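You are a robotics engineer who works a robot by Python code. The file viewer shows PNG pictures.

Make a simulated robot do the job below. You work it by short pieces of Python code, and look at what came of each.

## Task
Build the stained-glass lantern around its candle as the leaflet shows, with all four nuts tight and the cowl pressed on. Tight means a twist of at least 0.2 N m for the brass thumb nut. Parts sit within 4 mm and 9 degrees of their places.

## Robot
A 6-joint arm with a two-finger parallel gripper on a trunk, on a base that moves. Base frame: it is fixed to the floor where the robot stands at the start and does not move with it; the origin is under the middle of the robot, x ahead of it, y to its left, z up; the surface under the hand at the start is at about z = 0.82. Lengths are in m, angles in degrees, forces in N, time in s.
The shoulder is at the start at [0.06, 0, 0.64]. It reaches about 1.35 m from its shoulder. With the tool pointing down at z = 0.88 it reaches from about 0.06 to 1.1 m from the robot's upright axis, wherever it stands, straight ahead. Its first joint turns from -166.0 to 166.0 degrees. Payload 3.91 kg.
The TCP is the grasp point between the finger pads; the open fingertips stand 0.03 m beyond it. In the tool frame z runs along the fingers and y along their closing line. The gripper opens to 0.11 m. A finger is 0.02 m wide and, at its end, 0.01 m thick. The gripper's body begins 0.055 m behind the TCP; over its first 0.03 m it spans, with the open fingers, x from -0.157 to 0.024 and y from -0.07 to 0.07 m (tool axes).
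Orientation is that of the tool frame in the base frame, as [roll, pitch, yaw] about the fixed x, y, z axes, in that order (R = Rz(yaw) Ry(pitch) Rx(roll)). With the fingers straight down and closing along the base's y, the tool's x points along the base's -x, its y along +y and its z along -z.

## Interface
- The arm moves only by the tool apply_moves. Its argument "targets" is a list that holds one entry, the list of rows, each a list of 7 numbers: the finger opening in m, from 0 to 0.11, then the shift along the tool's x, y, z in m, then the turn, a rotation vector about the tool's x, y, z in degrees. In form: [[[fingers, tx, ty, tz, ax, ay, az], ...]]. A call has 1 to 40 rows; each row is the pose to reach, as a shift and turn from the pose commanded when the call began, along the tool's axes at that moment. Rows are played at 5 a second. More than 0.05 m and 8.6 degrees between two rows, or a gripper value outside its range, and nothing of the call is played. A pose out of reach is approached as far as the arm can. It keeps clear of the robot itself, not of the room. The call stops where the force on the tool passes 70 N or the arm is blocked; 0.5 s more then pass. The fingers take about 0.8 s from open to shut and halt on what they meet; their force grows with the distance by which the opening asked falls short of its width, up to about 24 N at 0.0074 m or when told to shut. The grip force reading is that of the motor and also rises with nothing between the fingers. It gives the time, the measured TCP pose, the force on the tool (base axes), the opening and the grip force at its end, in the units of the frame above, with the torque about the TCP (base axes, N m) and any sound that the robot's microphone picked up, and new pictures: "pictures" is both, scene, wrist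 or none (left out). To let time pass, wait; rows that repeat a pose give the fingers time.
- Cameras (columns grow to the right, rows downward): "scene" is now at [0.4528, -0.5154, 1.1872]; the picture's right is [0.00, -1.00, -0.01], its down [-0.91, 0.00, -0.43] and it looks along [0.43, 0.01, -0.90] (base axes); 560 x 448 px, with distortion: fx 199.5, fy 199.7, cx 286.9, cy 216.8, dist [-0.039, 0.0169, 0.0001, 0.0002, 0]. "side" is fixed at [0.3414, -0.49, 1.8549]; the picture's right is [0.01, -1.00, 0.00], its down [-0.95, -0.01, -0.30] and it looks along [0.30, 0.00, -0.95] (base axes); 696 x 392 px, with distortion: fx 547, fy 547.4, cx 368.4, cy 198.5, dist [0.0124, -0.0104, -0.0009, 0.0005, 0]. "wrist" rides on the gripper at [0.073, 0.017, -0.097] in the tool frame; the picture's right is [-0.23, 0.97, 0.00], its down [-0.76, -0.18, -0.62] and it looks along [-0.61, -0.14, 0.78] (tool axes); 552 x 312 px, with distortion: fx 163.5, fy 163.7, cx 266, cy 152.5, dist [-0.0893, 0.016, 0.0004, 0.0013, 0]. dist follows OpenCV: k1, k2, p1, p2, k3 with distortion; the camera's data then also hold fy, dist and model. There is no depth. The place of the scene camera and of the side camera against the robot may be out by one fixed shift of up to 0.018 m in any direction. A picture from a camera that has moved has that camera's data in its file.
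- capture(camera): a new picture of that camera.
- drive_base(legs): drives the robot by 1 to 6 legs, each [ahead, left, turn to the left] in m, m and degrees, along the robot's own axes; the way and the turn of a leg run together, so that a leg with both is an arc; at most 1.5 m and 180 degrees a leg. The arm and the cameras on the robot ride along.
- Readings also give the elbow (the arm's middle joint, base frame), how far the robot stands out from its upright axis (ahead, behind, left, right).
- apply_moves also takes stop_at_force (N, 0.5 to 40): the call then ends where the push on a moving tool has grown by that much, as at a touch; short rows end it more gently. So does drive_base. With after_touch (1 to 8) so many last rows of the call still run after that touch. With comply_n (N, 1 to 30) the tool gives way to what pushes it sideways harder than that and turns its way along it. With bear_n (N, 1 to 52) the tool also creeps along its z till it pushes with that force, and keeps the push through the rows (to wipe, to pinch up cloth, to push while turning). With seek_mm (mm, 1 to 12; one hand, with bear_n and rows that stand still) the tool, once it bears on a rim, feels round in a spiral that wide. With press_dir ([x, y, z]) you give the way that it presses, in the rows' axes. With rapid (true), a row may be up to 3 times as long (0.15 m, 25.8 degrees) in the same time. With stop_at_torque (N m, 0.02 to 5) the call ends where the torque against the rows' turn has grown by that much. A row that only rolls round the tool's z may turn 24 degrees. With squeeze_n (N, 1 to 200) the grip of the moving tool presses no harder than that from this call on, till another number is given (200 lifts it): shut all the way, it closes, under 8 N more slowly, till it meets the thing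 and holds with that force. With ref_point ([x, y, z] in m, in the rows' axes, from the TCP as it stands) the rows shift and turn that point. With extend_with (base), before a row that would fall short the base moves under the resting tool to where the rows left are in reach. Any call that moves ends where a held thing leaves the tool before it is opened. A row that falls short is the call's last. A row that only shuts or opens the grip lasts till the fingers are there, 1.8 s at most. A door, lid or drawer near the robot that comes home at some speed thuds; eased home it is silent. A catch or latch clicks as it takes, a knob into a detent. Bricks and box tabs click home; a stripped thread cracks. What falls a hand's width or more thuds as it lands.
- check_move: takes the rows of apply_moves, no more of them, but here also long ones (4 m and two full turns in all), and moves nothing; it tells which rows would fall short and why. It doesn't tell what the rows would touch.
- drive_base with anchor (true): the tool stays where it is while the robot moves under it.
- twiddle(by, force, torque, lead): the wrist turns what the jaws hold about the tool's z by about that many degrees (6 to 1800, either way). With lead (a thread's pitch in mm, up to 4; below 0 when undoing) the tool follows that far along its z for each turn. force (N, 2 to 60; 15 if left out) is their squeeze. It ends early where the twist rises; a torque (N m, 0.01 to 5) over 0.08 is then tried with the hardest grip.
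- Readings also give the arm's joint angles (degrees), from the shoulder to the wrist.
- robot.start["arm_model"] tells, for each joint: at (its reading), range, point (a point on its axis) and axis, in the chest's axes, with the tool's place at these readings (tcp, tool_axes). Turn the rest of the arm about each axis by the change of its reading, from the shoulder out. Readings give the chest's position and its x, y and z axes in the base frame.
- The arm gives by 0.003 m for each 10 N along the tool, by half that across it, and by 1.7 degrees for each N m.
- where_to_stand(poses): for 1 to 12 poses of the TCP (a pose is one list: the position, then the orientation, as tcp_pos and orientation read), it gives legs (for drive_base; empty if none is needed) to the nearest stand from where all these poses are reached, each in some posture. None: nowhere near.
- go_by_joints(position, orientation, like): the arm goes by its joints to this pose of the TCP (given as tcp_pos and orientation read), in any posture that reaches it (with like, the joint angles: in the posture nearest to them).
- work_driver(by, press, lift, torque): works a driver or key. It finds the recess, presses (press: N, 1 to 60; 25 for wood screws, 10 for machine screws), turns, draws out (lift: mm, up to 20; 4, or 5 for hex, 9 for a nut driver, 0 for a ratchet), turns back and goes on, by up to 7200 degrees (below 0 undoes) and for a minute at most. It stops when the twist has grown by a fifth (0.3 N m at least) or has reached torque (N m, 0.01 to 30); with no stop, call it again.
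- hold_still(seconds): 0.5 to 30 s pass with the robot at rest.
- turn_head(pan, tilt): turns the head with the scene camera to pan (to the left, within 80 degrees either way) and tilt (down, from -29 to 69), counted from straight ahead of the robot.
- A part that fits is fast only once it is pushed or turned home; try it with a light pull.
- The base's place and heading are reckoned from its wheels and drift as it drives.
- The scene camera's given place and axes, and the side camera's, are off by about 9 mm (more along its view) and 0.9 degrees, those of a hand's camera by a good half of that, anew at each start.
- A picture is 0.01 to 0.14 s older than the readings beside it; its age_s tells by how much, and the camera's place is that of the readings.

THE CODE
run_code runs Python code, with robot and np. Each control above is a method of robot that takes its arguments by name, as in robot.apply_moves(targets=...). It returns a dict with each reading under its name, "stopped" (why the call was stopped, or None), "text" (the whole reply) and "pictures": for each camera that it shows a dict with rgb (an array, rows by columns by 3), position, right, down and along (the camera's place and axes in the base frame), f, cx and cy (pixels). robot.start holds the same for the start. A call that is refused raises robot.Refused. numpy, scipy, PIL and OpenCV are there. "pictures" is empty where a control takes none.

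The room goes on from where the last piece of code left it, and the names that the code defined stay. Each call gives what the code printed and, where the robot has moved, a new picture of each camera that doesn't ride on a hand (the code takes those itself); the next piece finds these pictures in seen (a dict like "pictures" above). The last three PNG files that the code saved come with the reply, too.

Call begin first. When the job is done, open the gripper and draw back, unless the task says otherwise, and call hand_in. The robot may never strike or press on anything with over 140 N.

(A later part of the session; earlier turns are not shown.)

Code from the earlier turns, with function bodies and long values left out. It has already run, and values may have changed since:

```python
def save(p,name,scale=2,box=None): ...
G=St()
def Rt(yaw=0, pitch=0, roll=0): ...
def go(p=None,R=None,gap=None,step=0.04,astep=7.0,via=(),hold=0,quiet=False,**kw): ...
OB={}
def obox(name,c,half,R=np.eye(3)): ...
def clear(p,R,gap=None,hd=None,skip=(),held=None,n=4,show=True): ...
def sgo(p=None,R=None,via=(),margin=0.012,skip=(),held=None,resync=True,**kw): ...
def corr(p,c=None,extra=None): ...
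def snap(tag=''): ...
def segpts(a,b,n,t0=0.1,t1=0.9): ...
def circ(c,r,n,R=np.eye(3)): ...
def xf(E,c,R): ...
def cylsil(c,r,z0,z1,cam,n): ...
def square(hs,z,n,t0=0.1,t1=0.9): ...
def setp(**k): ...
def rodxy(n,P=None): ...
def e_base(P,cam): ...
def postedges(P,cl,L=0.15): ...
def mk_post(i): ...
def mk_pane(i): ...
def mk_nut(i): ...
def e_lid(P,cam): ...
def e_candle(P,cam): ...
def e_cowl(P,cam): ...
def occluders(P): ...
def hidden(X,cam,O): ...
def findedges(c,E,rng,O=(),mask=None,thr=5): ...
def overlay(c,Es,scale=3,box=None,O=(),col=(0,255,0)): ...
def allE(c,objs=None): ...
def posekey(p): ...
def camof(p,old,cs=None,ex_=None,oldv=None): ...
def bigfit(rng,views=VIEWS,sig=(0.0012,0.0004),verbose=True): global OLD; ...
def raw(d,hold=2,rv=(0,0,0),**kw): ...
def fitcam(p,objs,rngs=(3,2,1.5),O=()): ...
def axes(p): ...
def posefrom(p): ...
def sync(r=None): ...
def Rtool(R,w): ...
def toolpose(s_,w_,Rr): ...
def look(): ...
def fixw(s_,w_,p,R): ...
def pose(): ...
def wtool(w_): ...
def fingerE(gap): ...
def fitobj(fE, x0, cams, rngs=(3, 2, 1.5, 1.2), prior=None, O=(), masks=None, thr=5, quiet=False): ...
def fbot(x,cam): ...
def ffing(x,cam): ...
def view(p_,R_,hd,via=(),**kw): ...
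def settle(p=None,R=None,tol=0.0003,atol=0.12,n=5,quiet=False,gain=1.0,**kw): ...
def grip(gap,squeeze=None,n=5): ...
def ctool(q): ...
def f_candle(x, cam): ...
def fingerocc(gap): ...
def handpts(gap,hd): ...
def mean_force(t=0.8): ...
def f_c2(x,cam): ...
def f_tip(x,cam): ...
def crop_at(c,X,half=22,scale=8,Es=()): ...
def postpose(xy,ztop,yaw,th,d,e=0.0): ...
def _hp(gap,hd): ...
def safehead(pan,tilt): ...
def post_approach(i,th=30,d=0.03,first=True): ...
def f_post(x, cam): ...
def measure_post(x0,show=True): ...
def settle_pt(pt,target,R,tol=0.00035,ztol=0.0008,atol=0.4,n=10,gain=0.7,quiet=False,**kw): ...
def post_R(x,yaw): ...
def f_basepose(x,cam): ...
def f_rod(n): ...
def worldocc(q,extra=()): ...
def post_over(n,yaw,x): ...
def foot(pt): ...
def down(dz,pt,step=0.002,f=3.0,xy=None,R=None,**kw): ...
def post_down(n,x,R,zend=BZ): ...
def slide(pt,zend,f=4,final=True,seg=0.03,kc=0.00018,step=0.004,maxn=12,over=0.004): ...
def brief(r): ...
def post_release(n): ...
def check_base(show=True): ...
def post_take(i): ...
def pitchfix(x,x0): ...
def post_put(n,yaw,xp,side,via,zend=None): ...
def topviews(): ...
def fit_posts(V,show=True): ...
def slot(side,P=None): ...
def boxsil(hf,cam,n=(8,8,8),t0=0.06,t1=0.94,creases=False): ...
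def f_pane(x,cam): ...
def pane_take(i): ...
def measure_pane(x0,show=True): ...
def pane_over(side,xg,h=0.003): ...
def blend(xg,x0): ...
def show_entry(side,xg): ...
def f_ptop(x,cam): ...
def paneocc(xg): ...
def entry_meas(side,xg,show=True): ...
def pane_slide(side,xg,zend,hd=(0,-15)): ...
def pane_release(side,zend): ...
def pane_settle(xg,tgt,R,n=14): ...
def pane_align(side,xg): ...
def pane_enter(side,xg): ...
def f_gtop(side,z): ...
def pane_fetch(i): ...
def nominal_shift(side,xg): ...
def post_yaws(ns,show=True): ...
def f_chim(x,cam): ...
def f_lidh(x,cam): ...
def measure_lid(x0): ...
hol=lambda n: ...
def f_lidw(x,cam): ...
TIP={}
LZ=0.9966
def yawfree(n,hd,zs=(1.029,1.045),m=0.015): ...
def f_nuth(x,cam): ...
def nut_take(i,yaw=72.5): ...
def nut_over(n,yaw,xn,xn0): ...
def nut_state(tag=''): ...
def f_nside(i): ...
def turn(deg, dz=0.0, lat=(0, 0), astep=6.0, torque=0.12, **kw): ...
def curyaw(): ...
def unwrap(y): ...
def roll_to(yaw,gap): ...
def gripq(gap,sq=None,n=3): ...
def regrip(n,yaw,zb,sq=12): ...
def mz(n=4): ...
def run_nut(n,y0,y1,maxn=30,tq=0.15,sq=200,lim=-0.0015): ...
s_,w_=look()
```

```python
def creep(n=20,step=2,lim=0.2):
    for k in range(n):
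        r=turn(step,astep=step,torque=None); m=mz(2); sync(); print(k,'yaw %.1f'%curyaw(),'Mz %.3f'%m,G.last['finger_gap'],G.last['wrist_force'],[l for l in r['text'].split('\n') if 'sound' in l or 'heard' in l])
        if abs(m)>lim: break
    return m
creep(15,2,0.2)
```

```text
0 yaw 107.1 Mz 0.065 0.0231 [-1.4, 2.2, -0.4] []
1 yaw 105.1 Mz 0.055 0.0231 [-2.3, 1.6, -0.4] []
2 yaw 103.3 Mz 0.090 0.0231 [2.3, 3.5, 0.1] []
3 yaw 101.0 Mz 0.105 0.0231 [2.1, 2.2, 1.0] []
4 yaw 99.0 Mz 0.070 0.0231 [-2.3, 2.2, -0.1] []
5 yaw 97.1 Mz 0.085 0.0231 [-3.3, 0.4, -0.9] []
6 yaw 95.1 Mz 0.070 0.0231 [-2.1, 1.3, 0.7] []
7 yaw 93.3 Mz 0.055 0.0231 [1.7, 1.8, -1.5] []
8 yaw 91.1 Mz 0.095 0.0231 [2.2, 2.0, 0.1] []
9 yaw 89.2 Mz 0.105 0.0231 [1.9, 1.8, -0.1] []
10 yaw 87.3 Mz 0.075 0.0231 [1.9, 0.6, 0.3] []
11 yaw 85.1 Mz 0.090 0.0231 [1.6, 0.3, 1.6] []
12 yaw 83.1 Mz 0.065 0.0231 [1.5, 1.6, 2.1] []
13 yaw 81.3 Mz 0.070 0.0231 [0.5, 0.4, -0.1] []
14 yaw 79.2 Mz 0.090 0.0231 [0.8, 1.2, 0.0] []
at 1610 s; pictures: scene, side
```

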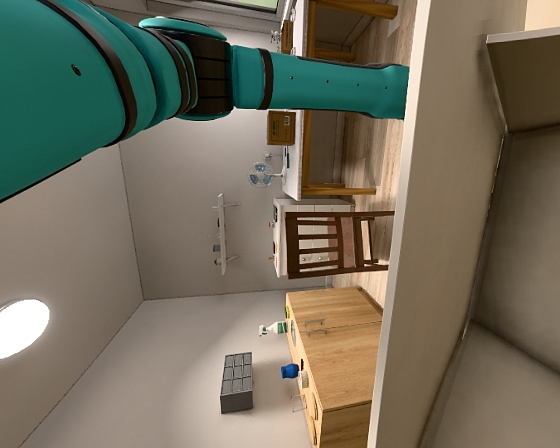

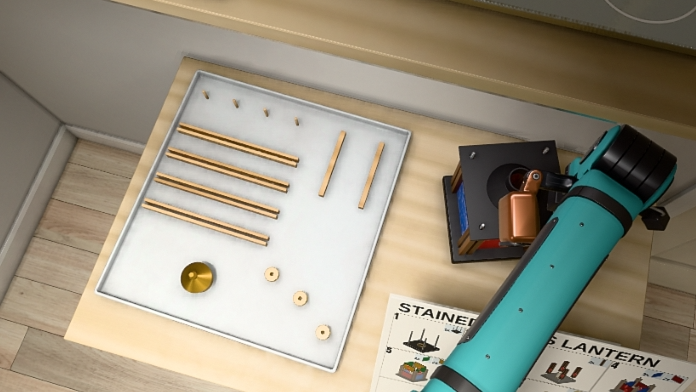

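```python
creep(25,6,0.2)
s_,w_=look(); save(w_,'l1.png',6,(190,60,350,200))
```

```text
0 yaw 73.0 Mz 0.080 0.0231 [1.1, 0.6, 1.7] []
1 yaw 67.0 Mz 0.070 0.0231 [-0.6, 0.0, 1.0] []
2 yaw 61.2 Mz 0.095 0.0231 [-2.4, -0.2, 2.0] []
3 yaw 55.1 Mz 0.105 0.0231 [-1.8, -0.6, 0.7] []
4 yaw 49.4 Mz 0.105 0.0231 [-2.4, -0.3, 2.9] []
5 yaw 43.2 Mz 0.095 0.0231 [-0.2, -3.9, 0.8] []
6 yaw 37.2 Mz 0.100 0.0232 [-1.6, -4.6, 1.8] []
7 yaw 31.1 Mz 0.135 0.0232 [-1.2, 1.5, -0.2] []
8 yaw 25.0 Mz 0.130 0.0232 [-1.3, 2.6, 0.5] []
9 yaw 19.3 Mz 0.110 0.0232 [-1.9, 2.1, 0.4] []
10 yaw 13.1 Mz 0.125 0.0232 [-2.5, 2.8, 0.0] []
11 yaw 6.9 Mz 0.130 0.0232 [-2.3, 0.6, -0.4] []
12 yaw 1.4 Mz 0.150 0.0232 [1.4, 2.0, -0.9] []
13 yaw -4.7 Mz 0.115 0.0232 [3.1, 1.1, 1.4] []
14 yaw -10.8 Mz 0.105 0.0236 [-0.2, 1.1, 0.7] []
15 yaw -16.8 Mz 0.130 0.0241 [-2.0, 0.5, -0.1] []
16 yaw -22.8 Mz 0.130 0.0247 [-0.6, 0.6, 1.1] []
17 yaw -28.9 Mz 0.105 0.0251 [-0.6, -2.1, 1.5] []
18 yaw -35.0 Mz 0.070 0.025 [-3.4, -1.5, -0.6] []
19 yaw -41.2 Mz -0.030 0.0244 [4.2, 0.3, -0.9] []
20 yaw -47.2 Mz -0.075 0.0237 [1.6, 2.5, 1.0] []
21 yaw -52.8 Mz 0.135 0.0233 [1.0, 1.8, 1.5] []
22 yaw -59.0 Mz 0.135 0.0235 [2.1, -1.4, 1.9] []
23 yaw -65.0 Mz 0.100 0.0242 [-0.4, 0.2, 1.9] []
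24 yaw -70.8 Mz 0.130 0.0249 [-1.8, 1.0, 1.9] []
at 1653 s; pictures: scene, side, l1.png
```

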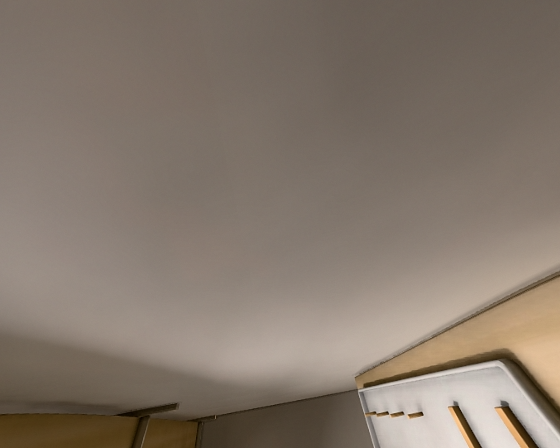

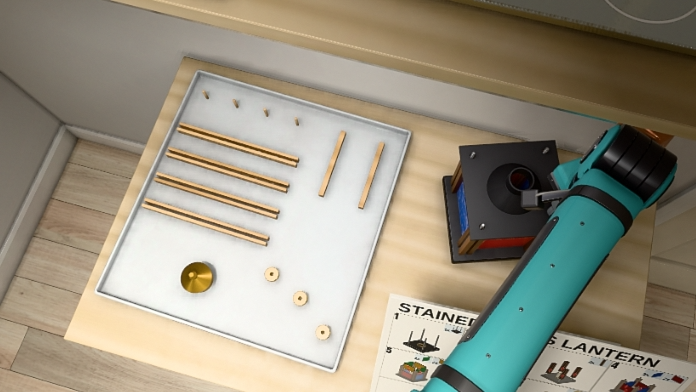

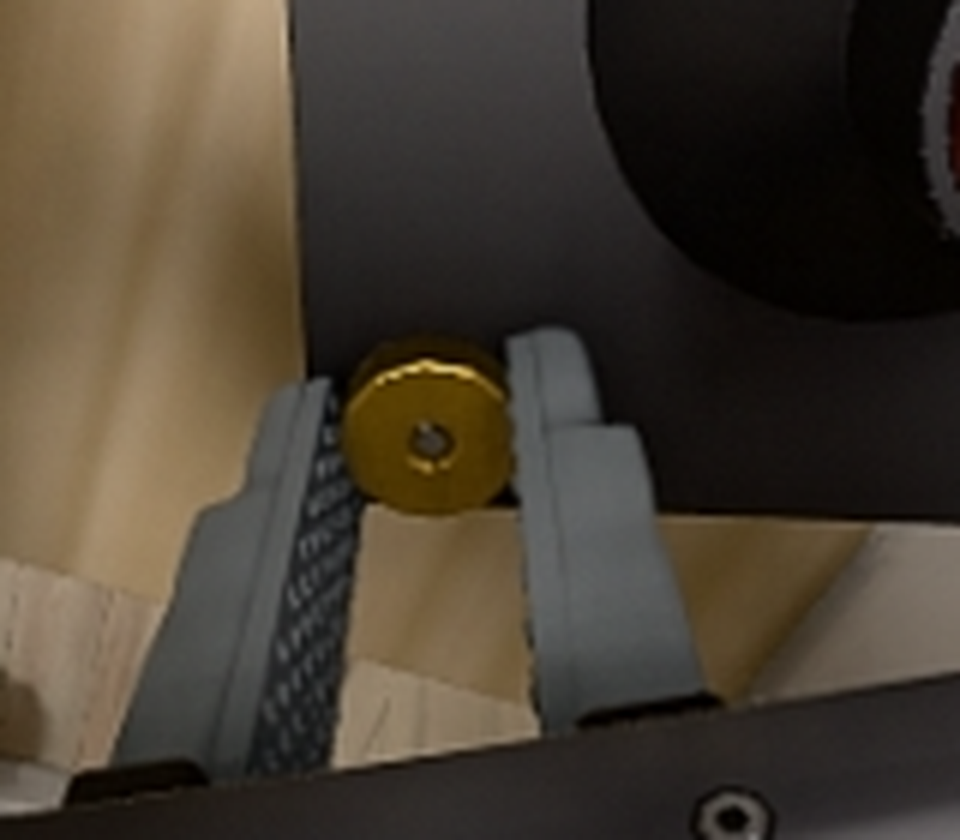

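```python
def test_torque(tq,deg=20,astep=1.0):
    m0=mz(3); sync(); y0=curyaw(); g0=G.last['finger_gap']
    r=turn(deg,astep=astep,torque=tq); m_end=r['moment'][2]; sync()
    print('thr',tq,'start Mz %.3f'%m0,'moved %.1f'%((y0-curyaw()+180)%360-180),'gap',g0,'->',r['finger_gap'],'end Mz',m_end,'STOP' if r['stopped'] else 'no stop')
    return r
regrip('D',83,LZ+0.001,200); print(G.last['finger_gap'])
r=test_torque(0.2); print(r['text'])
```

```text
0.0238
t 1667.1 tcp [ 0.5645 -0.7824  1.0296] F [0.0, -0.7, 0.2] M [-0.04, -0.1, -0.12] gap 0.0231 gf 24.4 | stopped in row 6: the torque grew by the amount asked
thr 0.2 start Mz -0.090 moved 5.0 gap 0.0237 -> 0.0231 end Mz -0.12 STOP
clock: 1667.1
tcp_pos: [0.5645, -0.7824, 1.0296]
orientation: [179.8, 0.0, -102.3]
wrist_force: [0.0, -0.7, 0.2]
moment: [-0.04, -0.1, -0.12]
finger_gap: 0.0231
grasp_force: 24.4
joint angles: [24.5, 9.8, 0.0, 82.7, -0.1, 87.3, -117.0]
elbow: [0.1357, -0.4322, 1.2175]
joints allow a turn about the tool's z of: [290.0, -50.0]
robot x, y, heading: [-0.0381, -0.3304, -14.9]
stands out: [0.754, 0.305, 0.305, 0.392]
chest position: [0.0241, -0.3429, 0.6386]
chest axes: [[0.9676, -0.2523, -0.0037], [0.2523, 0.9676, 0.0013], [0.0032, -0.0022, 1.0]]
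head pan, tilt: [80.1, 10.1]
stopped in row 6: the torque grew by the amount asked; the commanded pose is now the measured one
at 1667 s; pictures: scene, side
```

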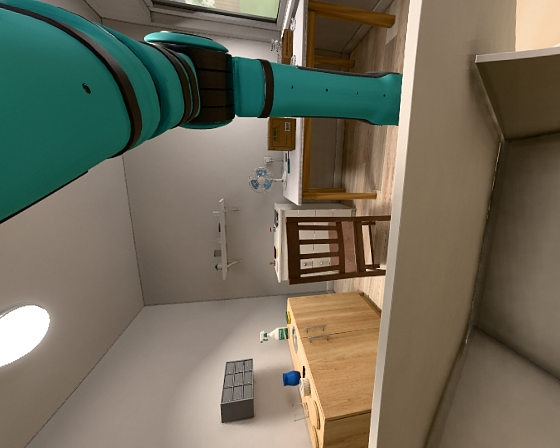

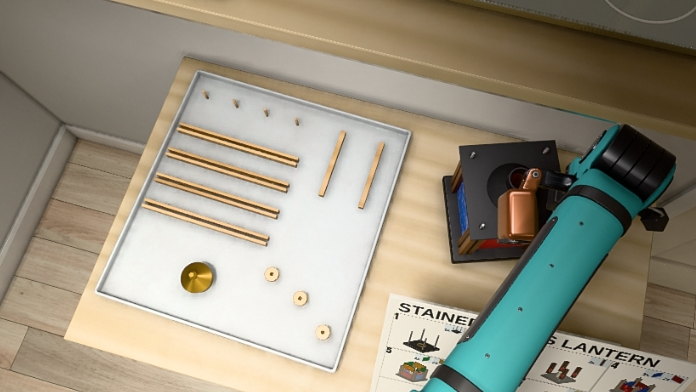

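```python
import inspect
gripq(0.035); 
regrip(G.n,78,LZ+0.0005,200) if False else None
sync(); print(G.n,G.p,curyaw())
settle_pt(np.array([0,0,0.033]),[*TIP['D'],LZ+0.0008],Rt(78),tol=0.00035,ztol=0.0008,atol=0.4,n=8)
print([ (y,round(min(x[0] for x in clear([*TIP['D'],1.029],Rt(y),gap=0.036,show=False) if x[1]!='fingers'),3)) for y in range(-200,141,20)])
r=robot.twiddle(by=60,force=24,torque=0.25,lead=1); G.last=r
print(r['text']); sync(); print(curyaw(),G.p)
```

```text
D [ 0.5644 -0.7826  1.0308] 77.90432520057597
settled 0 [-0.11 -0.09  0.4 ] ang [-0.03  0.12 -0.09]
[(-200, 0.043), (-180, 0.044), (-160, 0.05), (-140, 0.053), (-120, 0.053), (-100, 0.049), (-80, 0.043), (-60, 0.043), (-40, 0.043), (-20, 0.043), (0, 0.044), (20, 0.05), (40, 0.053), (60, 0.053), (80, 0.049), (100, 0.025), (120, 0.016), (140, 0.022)]
clock: 1678.6
tcp_pos: [0.5643, -0.7827, 1.0306]
orientation: [179.9, 0.5, -106.4]
wrist_force: [0.2, -0.4, 0.2]
mean force: [0.0, 0.07, 0.03]
moment: [0.03, 0.04, 0.01]
finger_gap: 0.0375
grasp_force: 0.1
joint angles: [24.7, 9.9, 0.0, 82.5, 0.3, 87.6, -112.9]
elbow: [0.1362, -0.4334, 1.2156]
robot x, y, heading: [-0.0381, -0.3304, -14.9]
stands out: [0.754, 0.305, 0.305, 0.392]
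chest position: [0.024, -0.3428, 0.6387]
chest axes: [[0.9676, -0.2524, -0.0036], [0.2524, 0.9676, 0.0012], [0.0032, -0.0021, 1.0]]
head pan, tilt: [80.1, 10.1]
fingers rolled: 0.0
strokes: 2
stopped: the twist at the wrist rose to the torque asked for
73.57938602082102 [ 0.5645 -0.783   1.0306]
at 1679 s; pictures: scene, side
```

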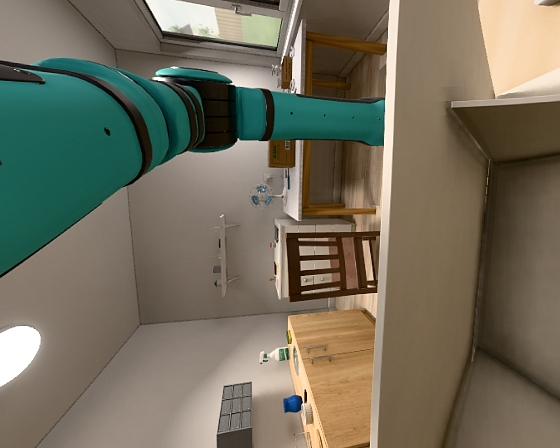

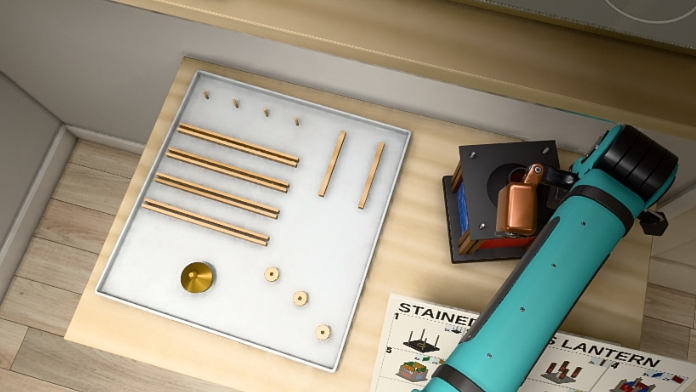

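```python
G.gap=0.035
settle_pt(np.array([0,0,0.033]),[*TIP['D'],LZ+0.0008],Rt(76),tol=0.00035,ztol=0.0008,atol=0.4,n=8)
r=robot.twiddle(by=45,force=24,torque=0.30,lead=1); G.last=r
print(r['text']); sync(); print(curyaw(),G.p)
```

```text
settled 2 [-0.13 -0.12 -0.12] ang [0.01 0.04 0.03]
clock: 1691.6
tcp_pos: [0.5645, -0.7824, 1.0306]
orientation: [179.5, 0.6, -109.7]
wrist_force: [0.1, -0.3, -0.2]
mean force: [-0.13, 0.31, -0.21]
moment: [0.03, -0.03, 0.0]
finger_gap: 0.0372
grasp_force: 0.0
joint angles: [24.6, 10.0, 0.0, 82.4, 0.3, 88.0, -109.6]
elbow: [0.1375, -0.434, 1.2163]
robot x, y, heading: [-0.0381, -0.3305, -14.9]
stands out: [0.756, 0.305, 0.305, 0.391]
chest position: [0.024, -0.3428, 0.6387]
chest axes: [[0.9676, -0.2524, -0.0036], [0.2524, 0.9676, 0.0012], [0.0032, -0.0021, 1.0]]
head pan, tilt: [80.1, 10.1]
fingers rolled: 0.0
strokes: 2
stopped: the twist at the wrist rose to the torque asked for
70.27040997390918 [ 0.5645 -0.7826  1.0306]
at 1692 s; pictures: scene, side
```

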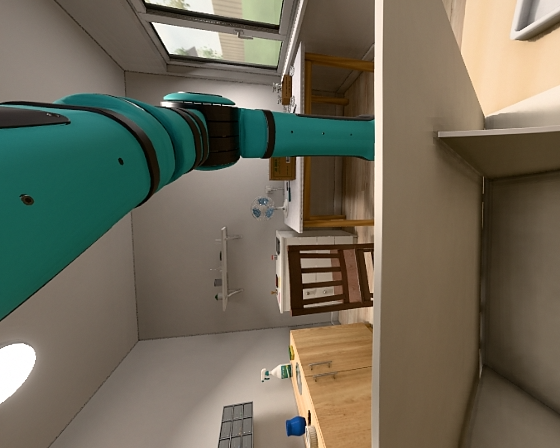

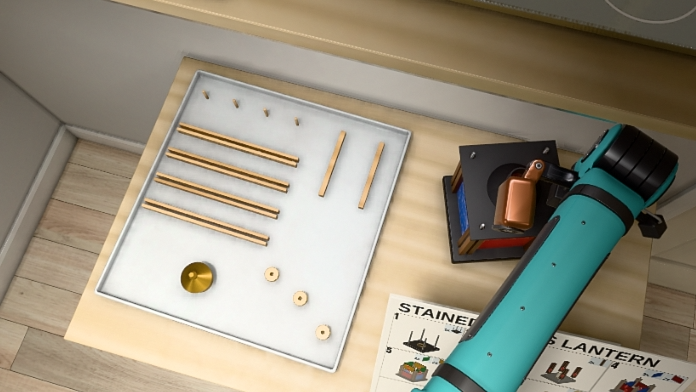

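```python
G.gap=0.036
go(G.p+[0,0,0.02],step=0.006,quiet=True)
G.last=robot.hold_still(seconds=0.5); s_,w_=look(); cw=ctool(w_); sync()
save(w_['rgb'],'w.png',2)
print([k for k in OB])
```

```text
['wall', 'table', 'shelf', 'lamp', 'brk1', 'upr1', 'brk0', 'upr0', 'switch', 'easel', 'rodA', 'rodB', 'rodC', 'rodD', 'base', 'cowl', 'candle', 'strut0', 'strut1', 'strut2', 'strut3', 'PA', 'PC', 'PB', 'PD', 'G_front0', 'G_back0', 'G_left0', 'G_right0', 'G_front1', 'G_back1', 'G_left1', 'G_right1', 'lid', 'chim', 'cone', 'nut0', 'nut2', 'nut3']
at 1693 s; pictures: scene, side, w.png
```

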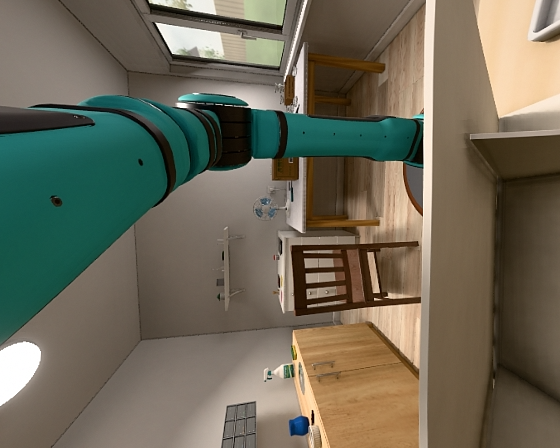

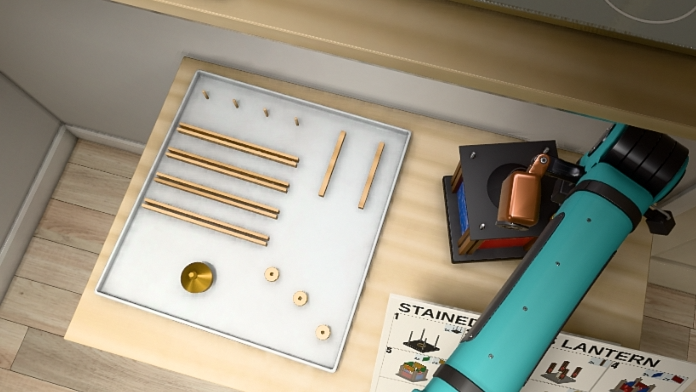

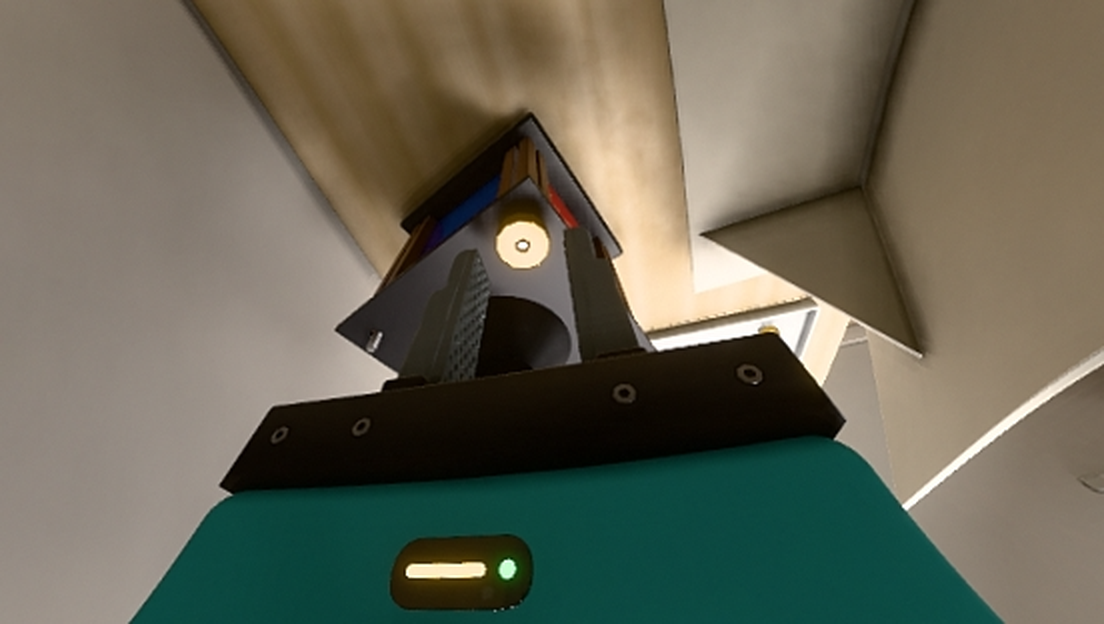

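```python
cW=corr(w_)
E=[circ([*TIP['D'],LZ+0.013],0.0127,36),circ([*TIP['D'],1.0103],0.003,12),circ([*TIP['D'],LZ+0.004],0.0127,36)]
save(crop_at(cW,np.array([[*TIP['D'],LZ+0.01]]),half=28,scale=12,Es=E),'l1.png',1)
print(OB['rodD'],OB['cowl'],OB['nut0'])
```

```text
(array([ 0.5643, -0.7826,  0.915 ]), array([0.003, 0.003, 0.097]), array([[ 0.9979, -0.0641,  0.    ],
       [ 0.0641,  0.9979,  0.    ],
       [ 0.    ,  0.    ,  1.    ]])) (array([ 0.5011, -0.1769,  0.855 ]), array([0.028, 0.028, 0.028]), array([[ 0.9535,  0.3014,  0.    ],
       [-0.3014,  0.9535, -0.    ],
       [-0.    ,  0.    ,  1.    ]])) (array([ 0.5092, -0.309 ,  0.8335]), array([0.011 , 0.011 , 0.0065]), array([[1., 0., 0.],
       [0., 1., 0.],
       [0., 0., 1.]]))
at 1693 s; pictures: l1.png
```

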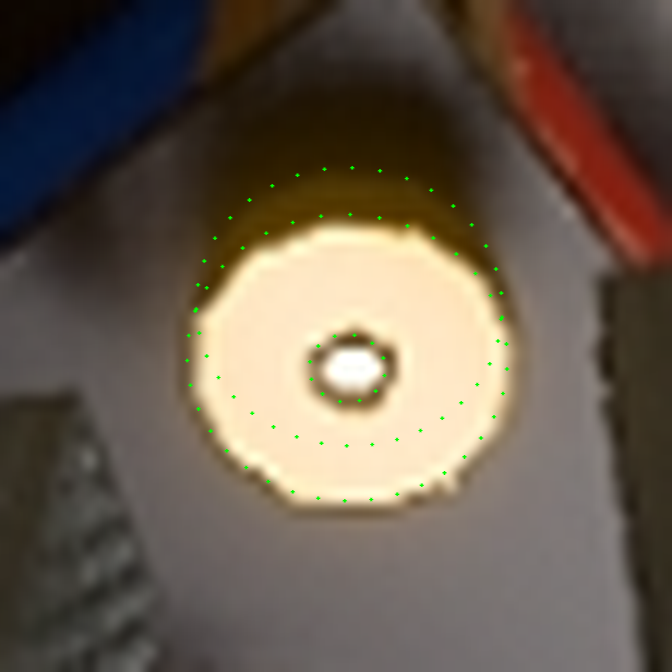

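```python
obox('nutD',[*TIP['D'],LZ+0.0068],[0.0125,0.0125,0.0068])
sgo([G.p[0],G.p[1],1.09],quiet=True,margin=0.008)
sgo((0.60,-0.45,1.09),Rt(40),quiet=True); print(G.last['head pan, tilt'])
xn,xn0=nut_take(0,72.5)
```

```text
[80.1, 10.1]
settled 10 [ 0.1  -0.75  0.59] ang [ 0.33 -0.14 -0.01]
t 1720.0 tcp [ 0.5102 -0.3088  0.8595] F [0.0, -0.7, 0.6] M [-0.02, -0.01, 0.02] gap 0.0238 gf 5.5 | 
t 1720.8 tcp [ 0.5106 -0.3091  0.8595] F [0.3, -0.1, 0.4] M [-0.01, 0.0, 0.02] gap 0.0232 gf 23.5 | 
n [26] med 0.21 x [-0.0005 -0.      0.0206 -0.0015] sd [0.0003 0.0002 0.0004 0.003 ]
expected [-0.0002  0.      0.0205 -0.002 ]
at 1724 s; pictures: scene, side, l1.png
```

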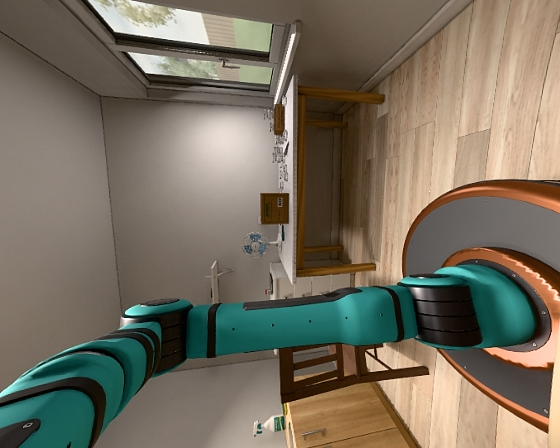

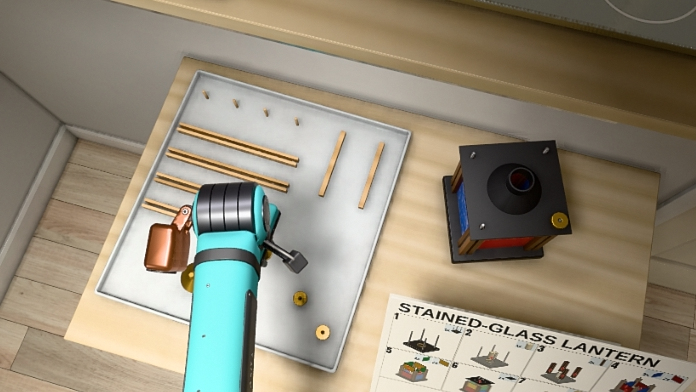

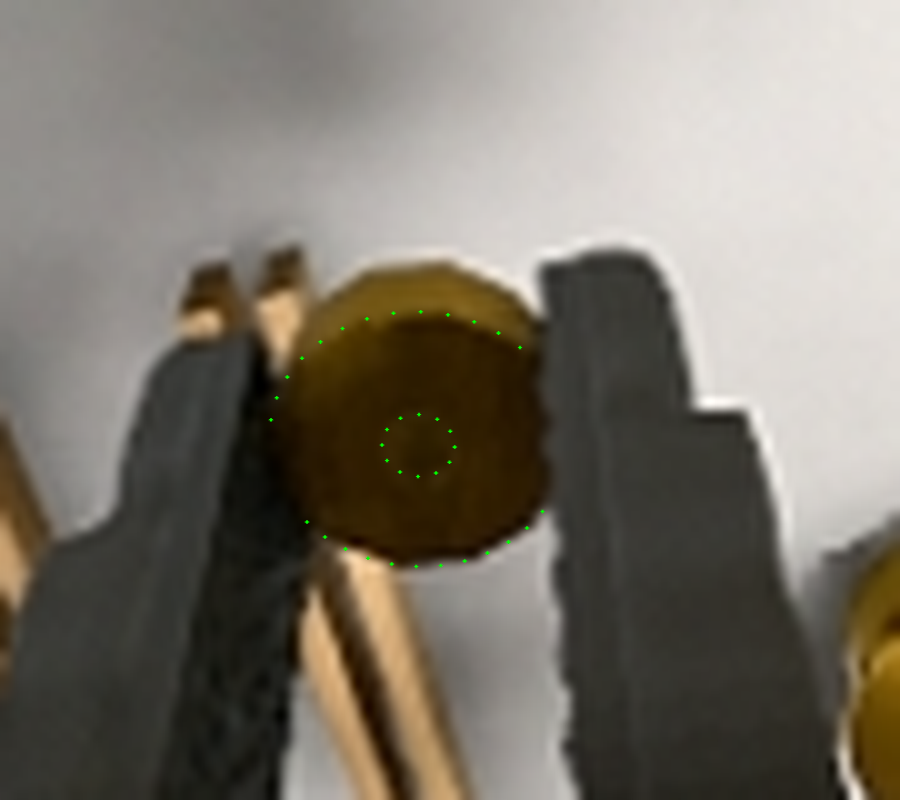

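```python
print([ (y,round(min(x[0] for x in clear([*TIP['A'],1.029],Rt(y),gap=0.038,show=False) if x[1]!='fingers'),3)) for y in range(-40,141,10)])
G.n='A'; nut_over('A',125,xn,xn0)
nut_state('over')
s_,w_=look(); cW=corr(w_)
E=[circ([*TIP['A'],1.0103],0.003,12),circ(foot(G.nb)+[0,0,0.013],0.0127,36)]
save(crop_at(cW,np.array([[*TIP['A'],LZ+0.015]]),half=34,scale=10,Es=E),'l1.png',1)
```

```text
[(-40, -0.013), (-30, 0.002), (-20, 0.013), (-10, 0.021), (0, 0.031), (10, 0.044), (20, 0.05), (30, 0.052), (40, 0.053), (50, 0.054), (60, 0.053), (70, 0.051), (80, 0.049), (90, 0.047), (100, 0.043), (110, 0.043), (120, 0.043), (130, 0.043), (140, 0.043)]
settled 5 [ 0.05 -0.29 -0.5 ] ang [ 0.1  -0.19 -0.09]
over yaw 124.9 nut bottom-tip mm 3.49 xy [ 0.04 -0.28] dF [ 0.  -0.1  0.2] M [0.01, 0.03, 0.0] gap 0.0232
at 1739 s; pictures: scene, side, l1.png
```

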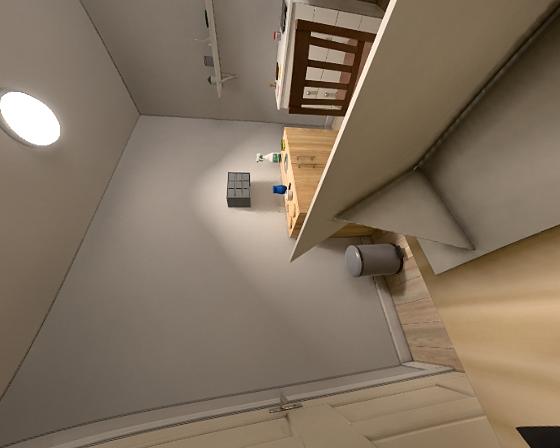

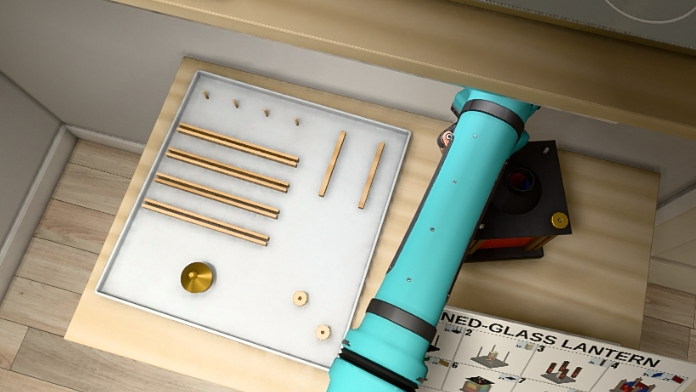

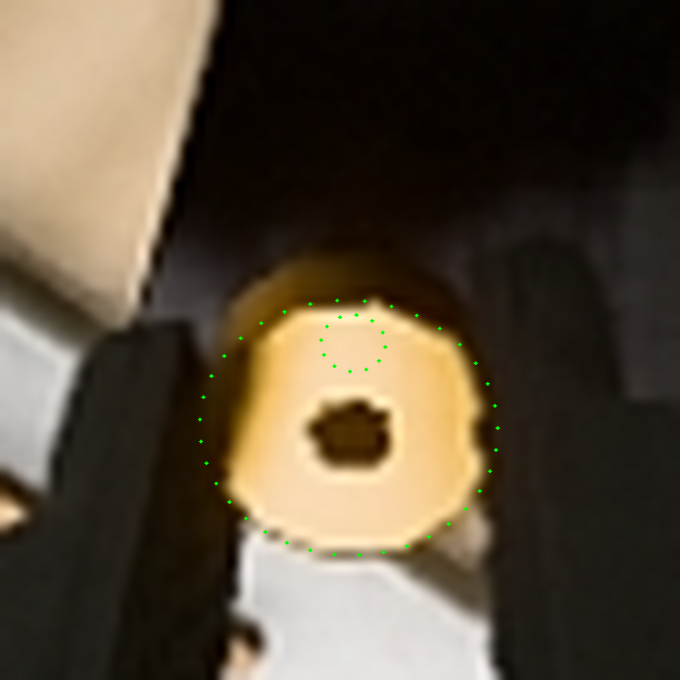

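```python
r=go(G.p+[0,0,-0.007],step=0.0007,stop_at_force=3); nut_state('a')
if not r['stopped']:
    r=go(G.p+[0,0,-0.007],step=0.0007,stop_at_force=3); nut_state('b')
```

```text
t 1740.9 tcp [ 0.677  -0.6552  1.0404] F [-0.4, 0.0, -0.8] M [0.0, 0.04, -0.01] gap 0.0232 gf 22.7 | 
a yaw 124.9 nut bottom-tip mm -2.89 xy [0.86 0.15] dF [-0.3  0.   0.1] M [-0.01, 0.01, 0.0] gap 0.0232
t 1743.8 tcp [ 0.6774 -0.6557  1.0354] F [-0.9, 0.0, 0.3] M [0.02, 0.04, 0.01] gap 0.0232 gf 23.0 | stopped in row 9: the force on the tool changed by as much as was asked
b yaw 124.9 nut bottom-tip mm -8.26 xy [0.3  0.05] dF [-0.2 -0.8  0.1] M [-0.06, -0.01, 0.0] gap 0.0232
at 1745 s; pictures: scene, side
```

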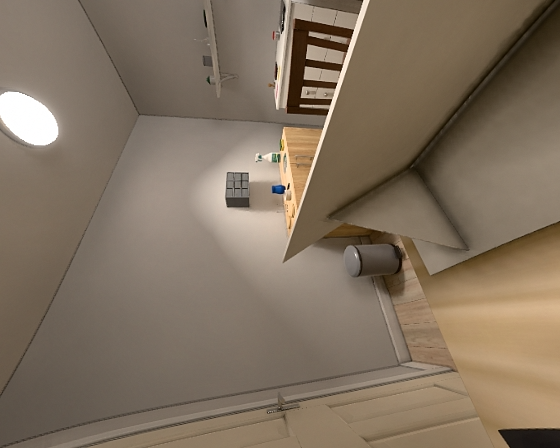

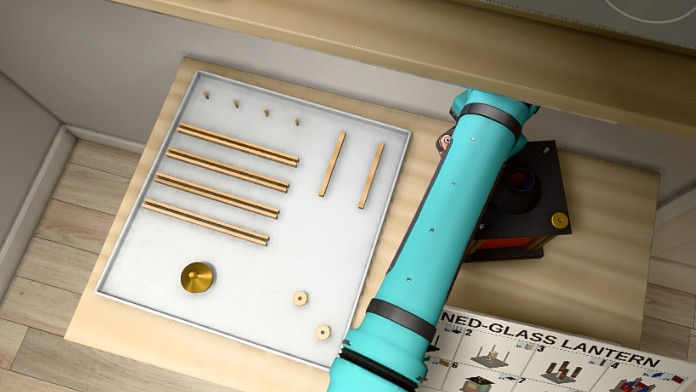

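```python
r=turn(135,dz=0.001*135/360,astep=6,torque=0.2); nut_state('t1')
G.turned=135.; G.zb=foot(G.nb)[2]
r=go(G.p+[0,0,0.0012],step=0.0004,stop_at_force=3); nut_state('pull')
```

```text
t1 yaw -10.0 nut bottom-tip mm -8.71 xy [ 0.89 -0.06] dF [ 1.  -0.6  1.9] M [-0.03, -0.02, 0.03] gap 0.0232
t 1751.4 tcp [ 0.6774 -0.6556  1.035 ] F [0.5, -0.2, -0.7] M [-0.02, -0.05, 0.04] gap 0.0232 gf 23.5 | 
pull yaw -10.0 nut bottom-tip mm -8.66 xy [ 0.84 -0.06] dF [-0.1 -0.8 -0.7] M [-0.02, 0.03, 0.03] gap 0.0232
at 1752 s; pictures: scene, side
```

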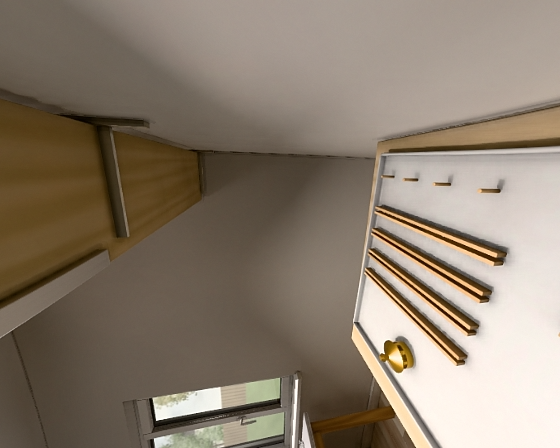

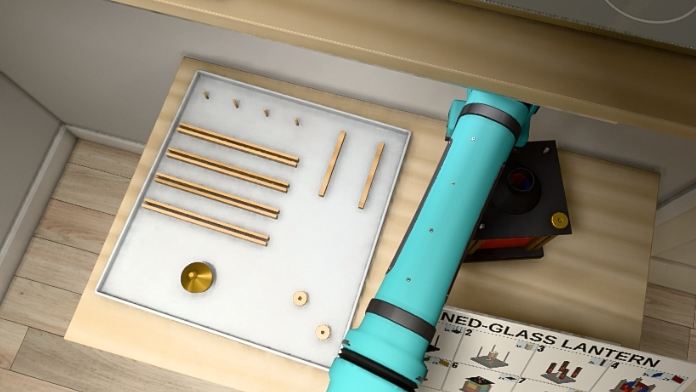

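```python
print(TIP['A']); TIP['A']=np.array(TIP['A'])+[0.0004,0]
done=run_nut('A',125,-10,maxn=9,tq=0.2); print(done)
```

```text
[ 0.6761 -0.6552]
k0 turned 270 est gap 4.62 yaw -10.0 nut bottom-tip mm -9.37 xy [ 0.43 -0.03] dF [-1.2 -3.8  0.6] M [-0.01, -0.02, 0.04] gap 0.0234
k1 turned 405 est gap 4.24 yaw -10.0 nut bottom-tip mm -9.95 xy [ 0.27 -0.26] dF [ 5.3 -1.3  1.1] M [0.01, 0.01, 0.04] gap 0.0233
k2 turned 540 est gap 3.87 yaw -10.2 nut bottom-tip mm -9.93 xy [ 0.5  -0.22] dF [ 4.1 -1.4 -0.4] M [-0.05, -0.07, 0.03] gap 0.0233
k3 turned 675 est gap 3.49 yaw -10.1 nut bottom-tip mm -10.22 xy [ 0.38 -0.16] dF [ 4.9 -0.9  1.5] M [0.0, -0.04, 0.02] gap 0.0233
k4 turned 810 est gap 3.12 yaw -9.9 nut bottom-tip mm -10.99 xy [ 0.19 -0.18] dF [ 5.4 -0.3  0.3] M [-0.02, -0.04, 0.02] gap 0.0232
k5 turned 945 est gap 2.74 yaw -10.1 nut bottom-tip mm -11.19 xy [ 0.38 -0.17] dF [ 6.1 -4.4  0.1] M [-0.04, -0.05, 0.0] gap 0.0232
k6 turned 1080 est gap 2.37 yaw -10.0 nut bottom-tip mm -11.89 xy [0.1  0.13] dF [-0.2 -3.4  0. ] M [-0.02, -0.01, 0.07] gap 0.0232
k7 turned 1215 est gap 1.99 yaw -9.9 nut bottom-tip mm -11.84 xy [ 0.01 -0.2 ] dF [ 1.2 -3.8  0.2] M [-0.01, -0.03, -0.01] gap 0.0231
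k8 turned 1350 est gap 1.62 yaw -9.9 nut bottom-tip mm -12.58 xy [ 0.72 -0.04] dF [ 0.6 -0.8  1.4] M [-0.06, -0.05, 0.01] gap 0.0235
None
at 1879 s; pictures: scene, side
```

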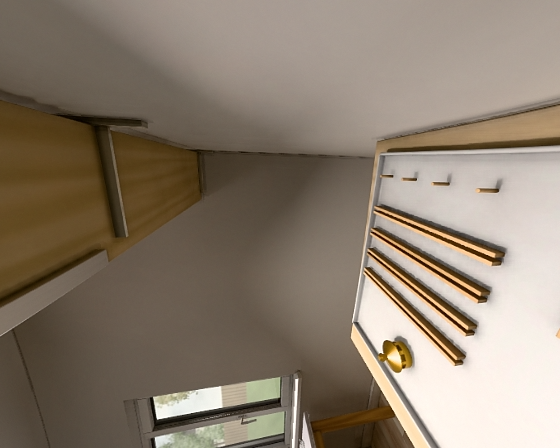

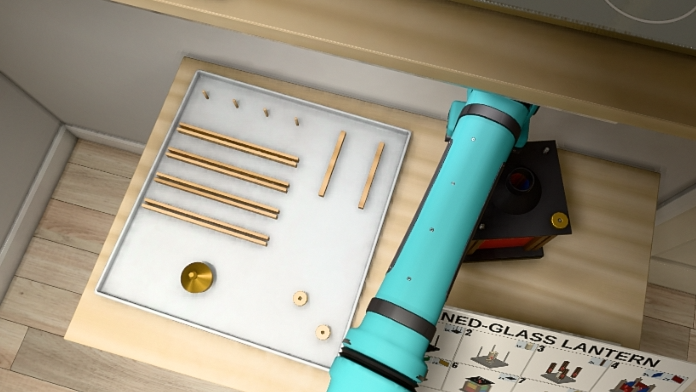

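```python
done=run_nut('A',125,-10,maxn=3,tq=0.2); print(done)
```

```text
t 1894.8 tcp [ 0.6766 -0.6545  1.0307] F [2.1, -0.3, 0.2] M [-0.07, -0.04, -0.17] gap 0.0234 gf 24.8 | stopped in row 30: the torque grew by the amount asked
k0 turned 1459 est gap 1.31 yaw 16.2 nut bottom-tip mm -12.40 xy [0.28 0.23] dF [-1.6  0.2  0.9] M [0.01, -0.03, -0.01] gap 0.0234
True
at 1896 s; pictures: scene, side
```

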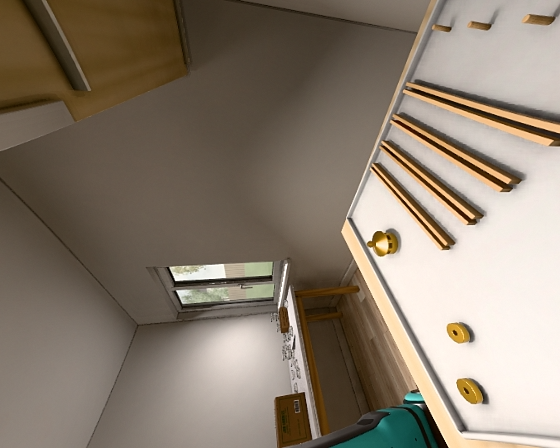

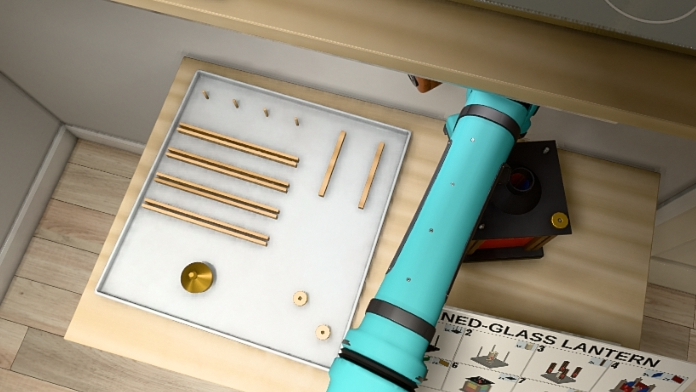

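```python
def tighten(n,yaw,by=80,tq=0.30):
    gripq(0.035); roll_to(yaw,0.035)
    settle_pt(np.array([0,0,0.033]),[*TIP[n],LZ+0.0008],Rt(yaw),tol=0.00035,ztol=0.0008,atol=0.4,n=8,quiet=True)
    sync(); y0=curyaw()
    r=robot.twiddle(by=by,force=24,torque=tq,lead=1); G.last=r; G.gap=0.035; sync()
    print('t',r['clock'],'yaw %.1f -> %.1f'%(y0,curyaw()),[l for l in r['text'].split('\n') if any(k in l for k in ('rolled','strokes','stop','sound','heard','crack'))])
    return r
r=tighten('A',106,80)
```

```text
t 1921.8 yaw 105.9 -> 88.5 ['fingers rolled: 45.0', 'strokes: 2', 'stopped: the twist at the wrist rose to the torque asked for']
at 1922 s; pictures: scene, side
```

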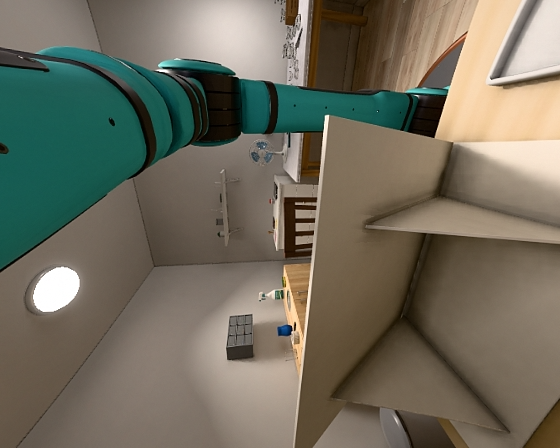

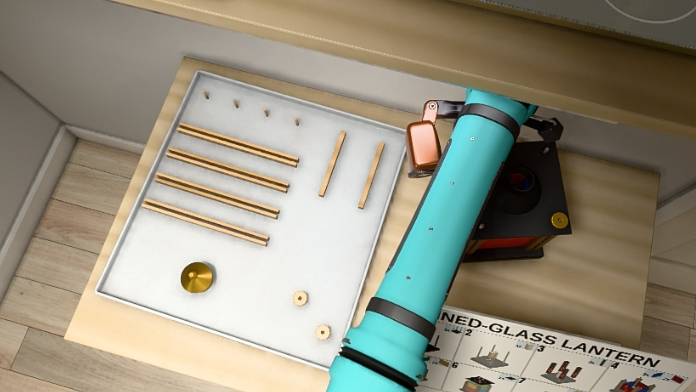

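```python
r=tighten('A',106,80)
r=tighten('A',106,80)
```

```text
t 1934.2 yaw 106.2 -> 79.8 ['fingers rolled: 18.0', 'strokes: 2', 'stopped: the twist at the wrist rose to the torque asked for']
t 1959.4 yaw 106.0 -> 70.9 ['fingers rolled: 52.0', 'strokes: 2', 'stopped: the twist at the wrist rose to the torque asked for']
at 1959 s; pictures: scene, side
```

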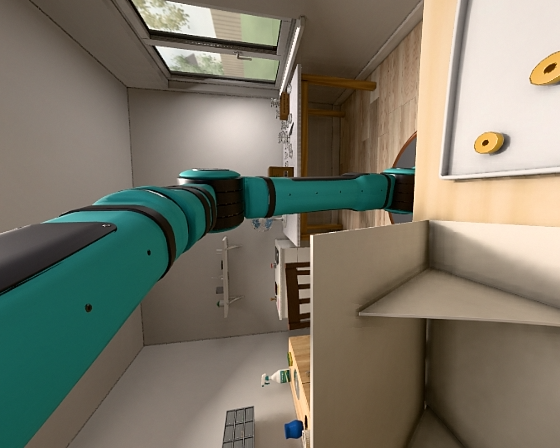

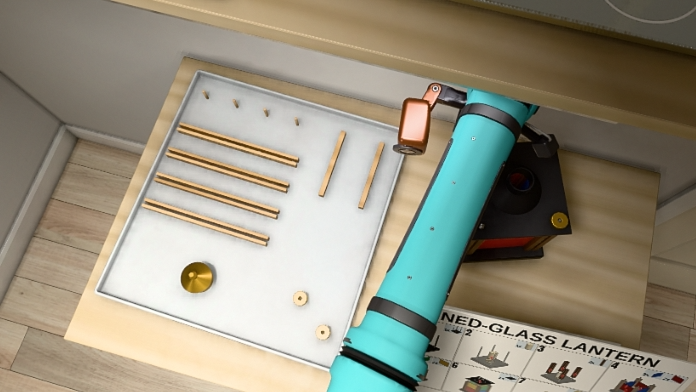

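```python
def facet(n,yaws):
    D=[]
    for y in yaws:
        gripq(0.033); roll_to(y,0.033)
        settle_pt(np.array([0,0,0.033]),[*TIP[n],LZ+0.0008],Rt(y),tol=0.0005,ztol=0.0008,atol=0.6,n=4,quiet=True)
        gripq(0.0,6,7); G.last=robot.hold_still(seconds=0.5); sync(); D.append((curyaw(),G.last['finger_gap'],G.last['moment'][2]))
    gripq(0.035)
    D=np.array(D); best=[]
    for a in np.arange(0,45,0.25):
        d=np.abs((D[:,0]-a+22.5)%45-22.5); m=np.cos(np.radians(22.5-d))/np.cos(np.radians(22.5))
        off=np.mean(D[:,1]-0.0245*m); best.append((np.sum((D[:,1]-0.0245*m-off)**2),a,off))
    b=min(best); print(D.round(4).tolist(),'flat at %.1f (mod 45) res mm %.2f off %.4f'%(b[1],1000*np.sqrt(b[0]/len(D)),b[2])); return b[1]
fa=facet('A',[75,86,97,108])
```

```text
[[74.643, 0.0244, 0.0], [86.1508, 0.0253, -0.02], [96.8303, 0.0257, 0.04], [107.9413, 0.0246, 0.01]] flat at 25.0 (mod 45) res mm 0.12 off -0.0009
at 1983 s; pictures: scene, side
```

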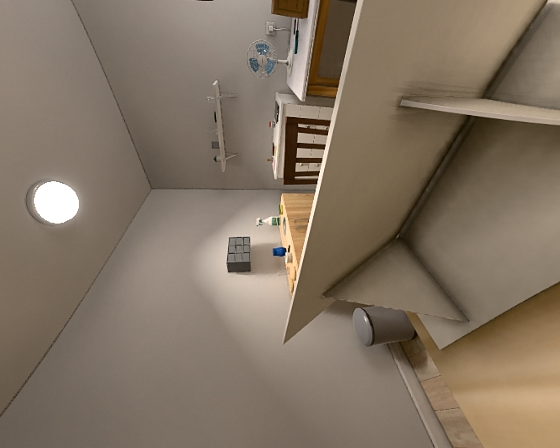

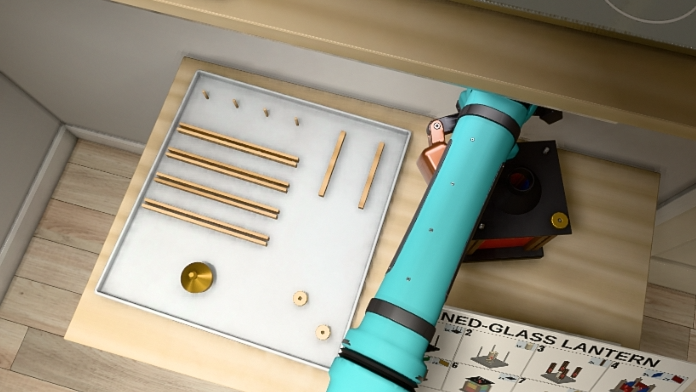

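```python
r=tighten('A',115,80)
fa=facet('A',[75,86,97,108])
```

```text
t 2000.7 yaw 114.9 -> 108.2 ['fingers rolled: 0.0', 'strokes: 2', 'stopped: the twist at the wrist rose to the torque asked for']
[[74.8282, 0.0257, -0.02], [86.1299, 0.0253, -0.01], [96.8915, 0.0252, 0.01], [108.2092, 0.0237, -0.03]] flat at 17.2 (mod 45) res mm 0.29 off -0.0008
at 2027 s; pictures: scene, side
```

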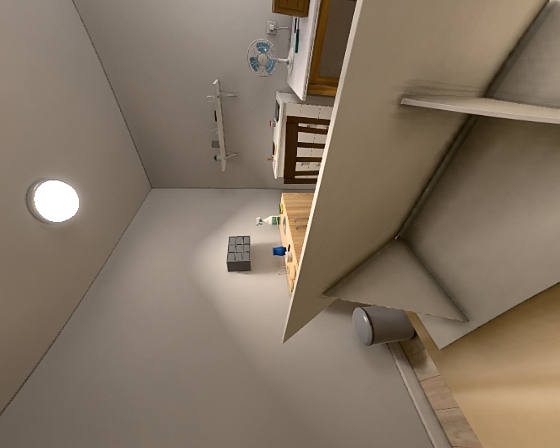

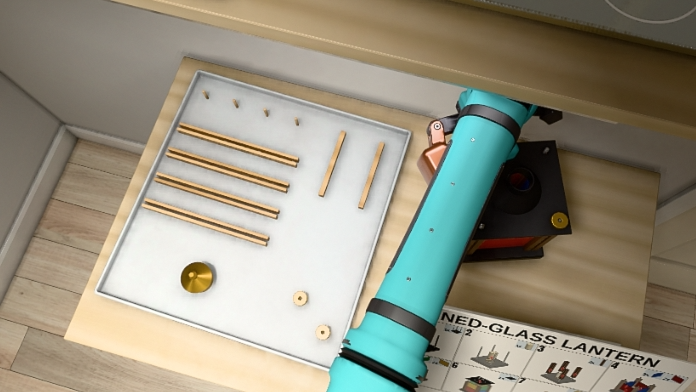

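```python
regrip('A',107.5,LZ+0.0008,200)
r=test_torque(0.28,deg=6,astep=0.5); print(r['text'])
```

```text
t 2036.2 tcp [ 0.6771 -0.6556  1.0301] F [1.1, 0.1, -0.2] M [0.01, -0.06, -0.1] gap 0.0233 gf 24.1 | stopped in row 11: the torque grew by the amount asked
thr 0.28 start Mz -0.003 moved 4.0 gap 0.0232 -> 0.0233 end Mz -0.1 STOP
clock: 2036.2
tcp_pos: [0.6771, -0.6556, 1.0301]
orientation: [179.9, 0.2, -76.7]
wrist_force: [1.1, 0.1, -0.2]
moment: [0.01, -0.06, -0.1]
finger_gap: 0.0233
grasp_force: 24.1
joint angles: [11.1, 12.5, 0.0, 79.2, 0.0, 88.2, -129.1]
elbow: [0.1792, -0.4149, 1.2088]
joints allow a turn about the tool's z of: [300.0, -40.0]
robot x, y, heading: [-0.038, -0.3304, -14.9]
stands out: [0.834, 0.305, 0.305, 0.305]
chest position: [0.0233, -0.3409, 0.6394]
chest axes: [[0.9676, -0.2523, -0.0041], [0.2523, 0.9677, 0.0006], [0.0038, -0.0016, 1.0]]
head pan, tilt: [80.1, 10.1]
stopped in row 11: the torque grew by the amount asked; the commanded pose is now the measured one
at 2036 s; pictures: scene, side
```

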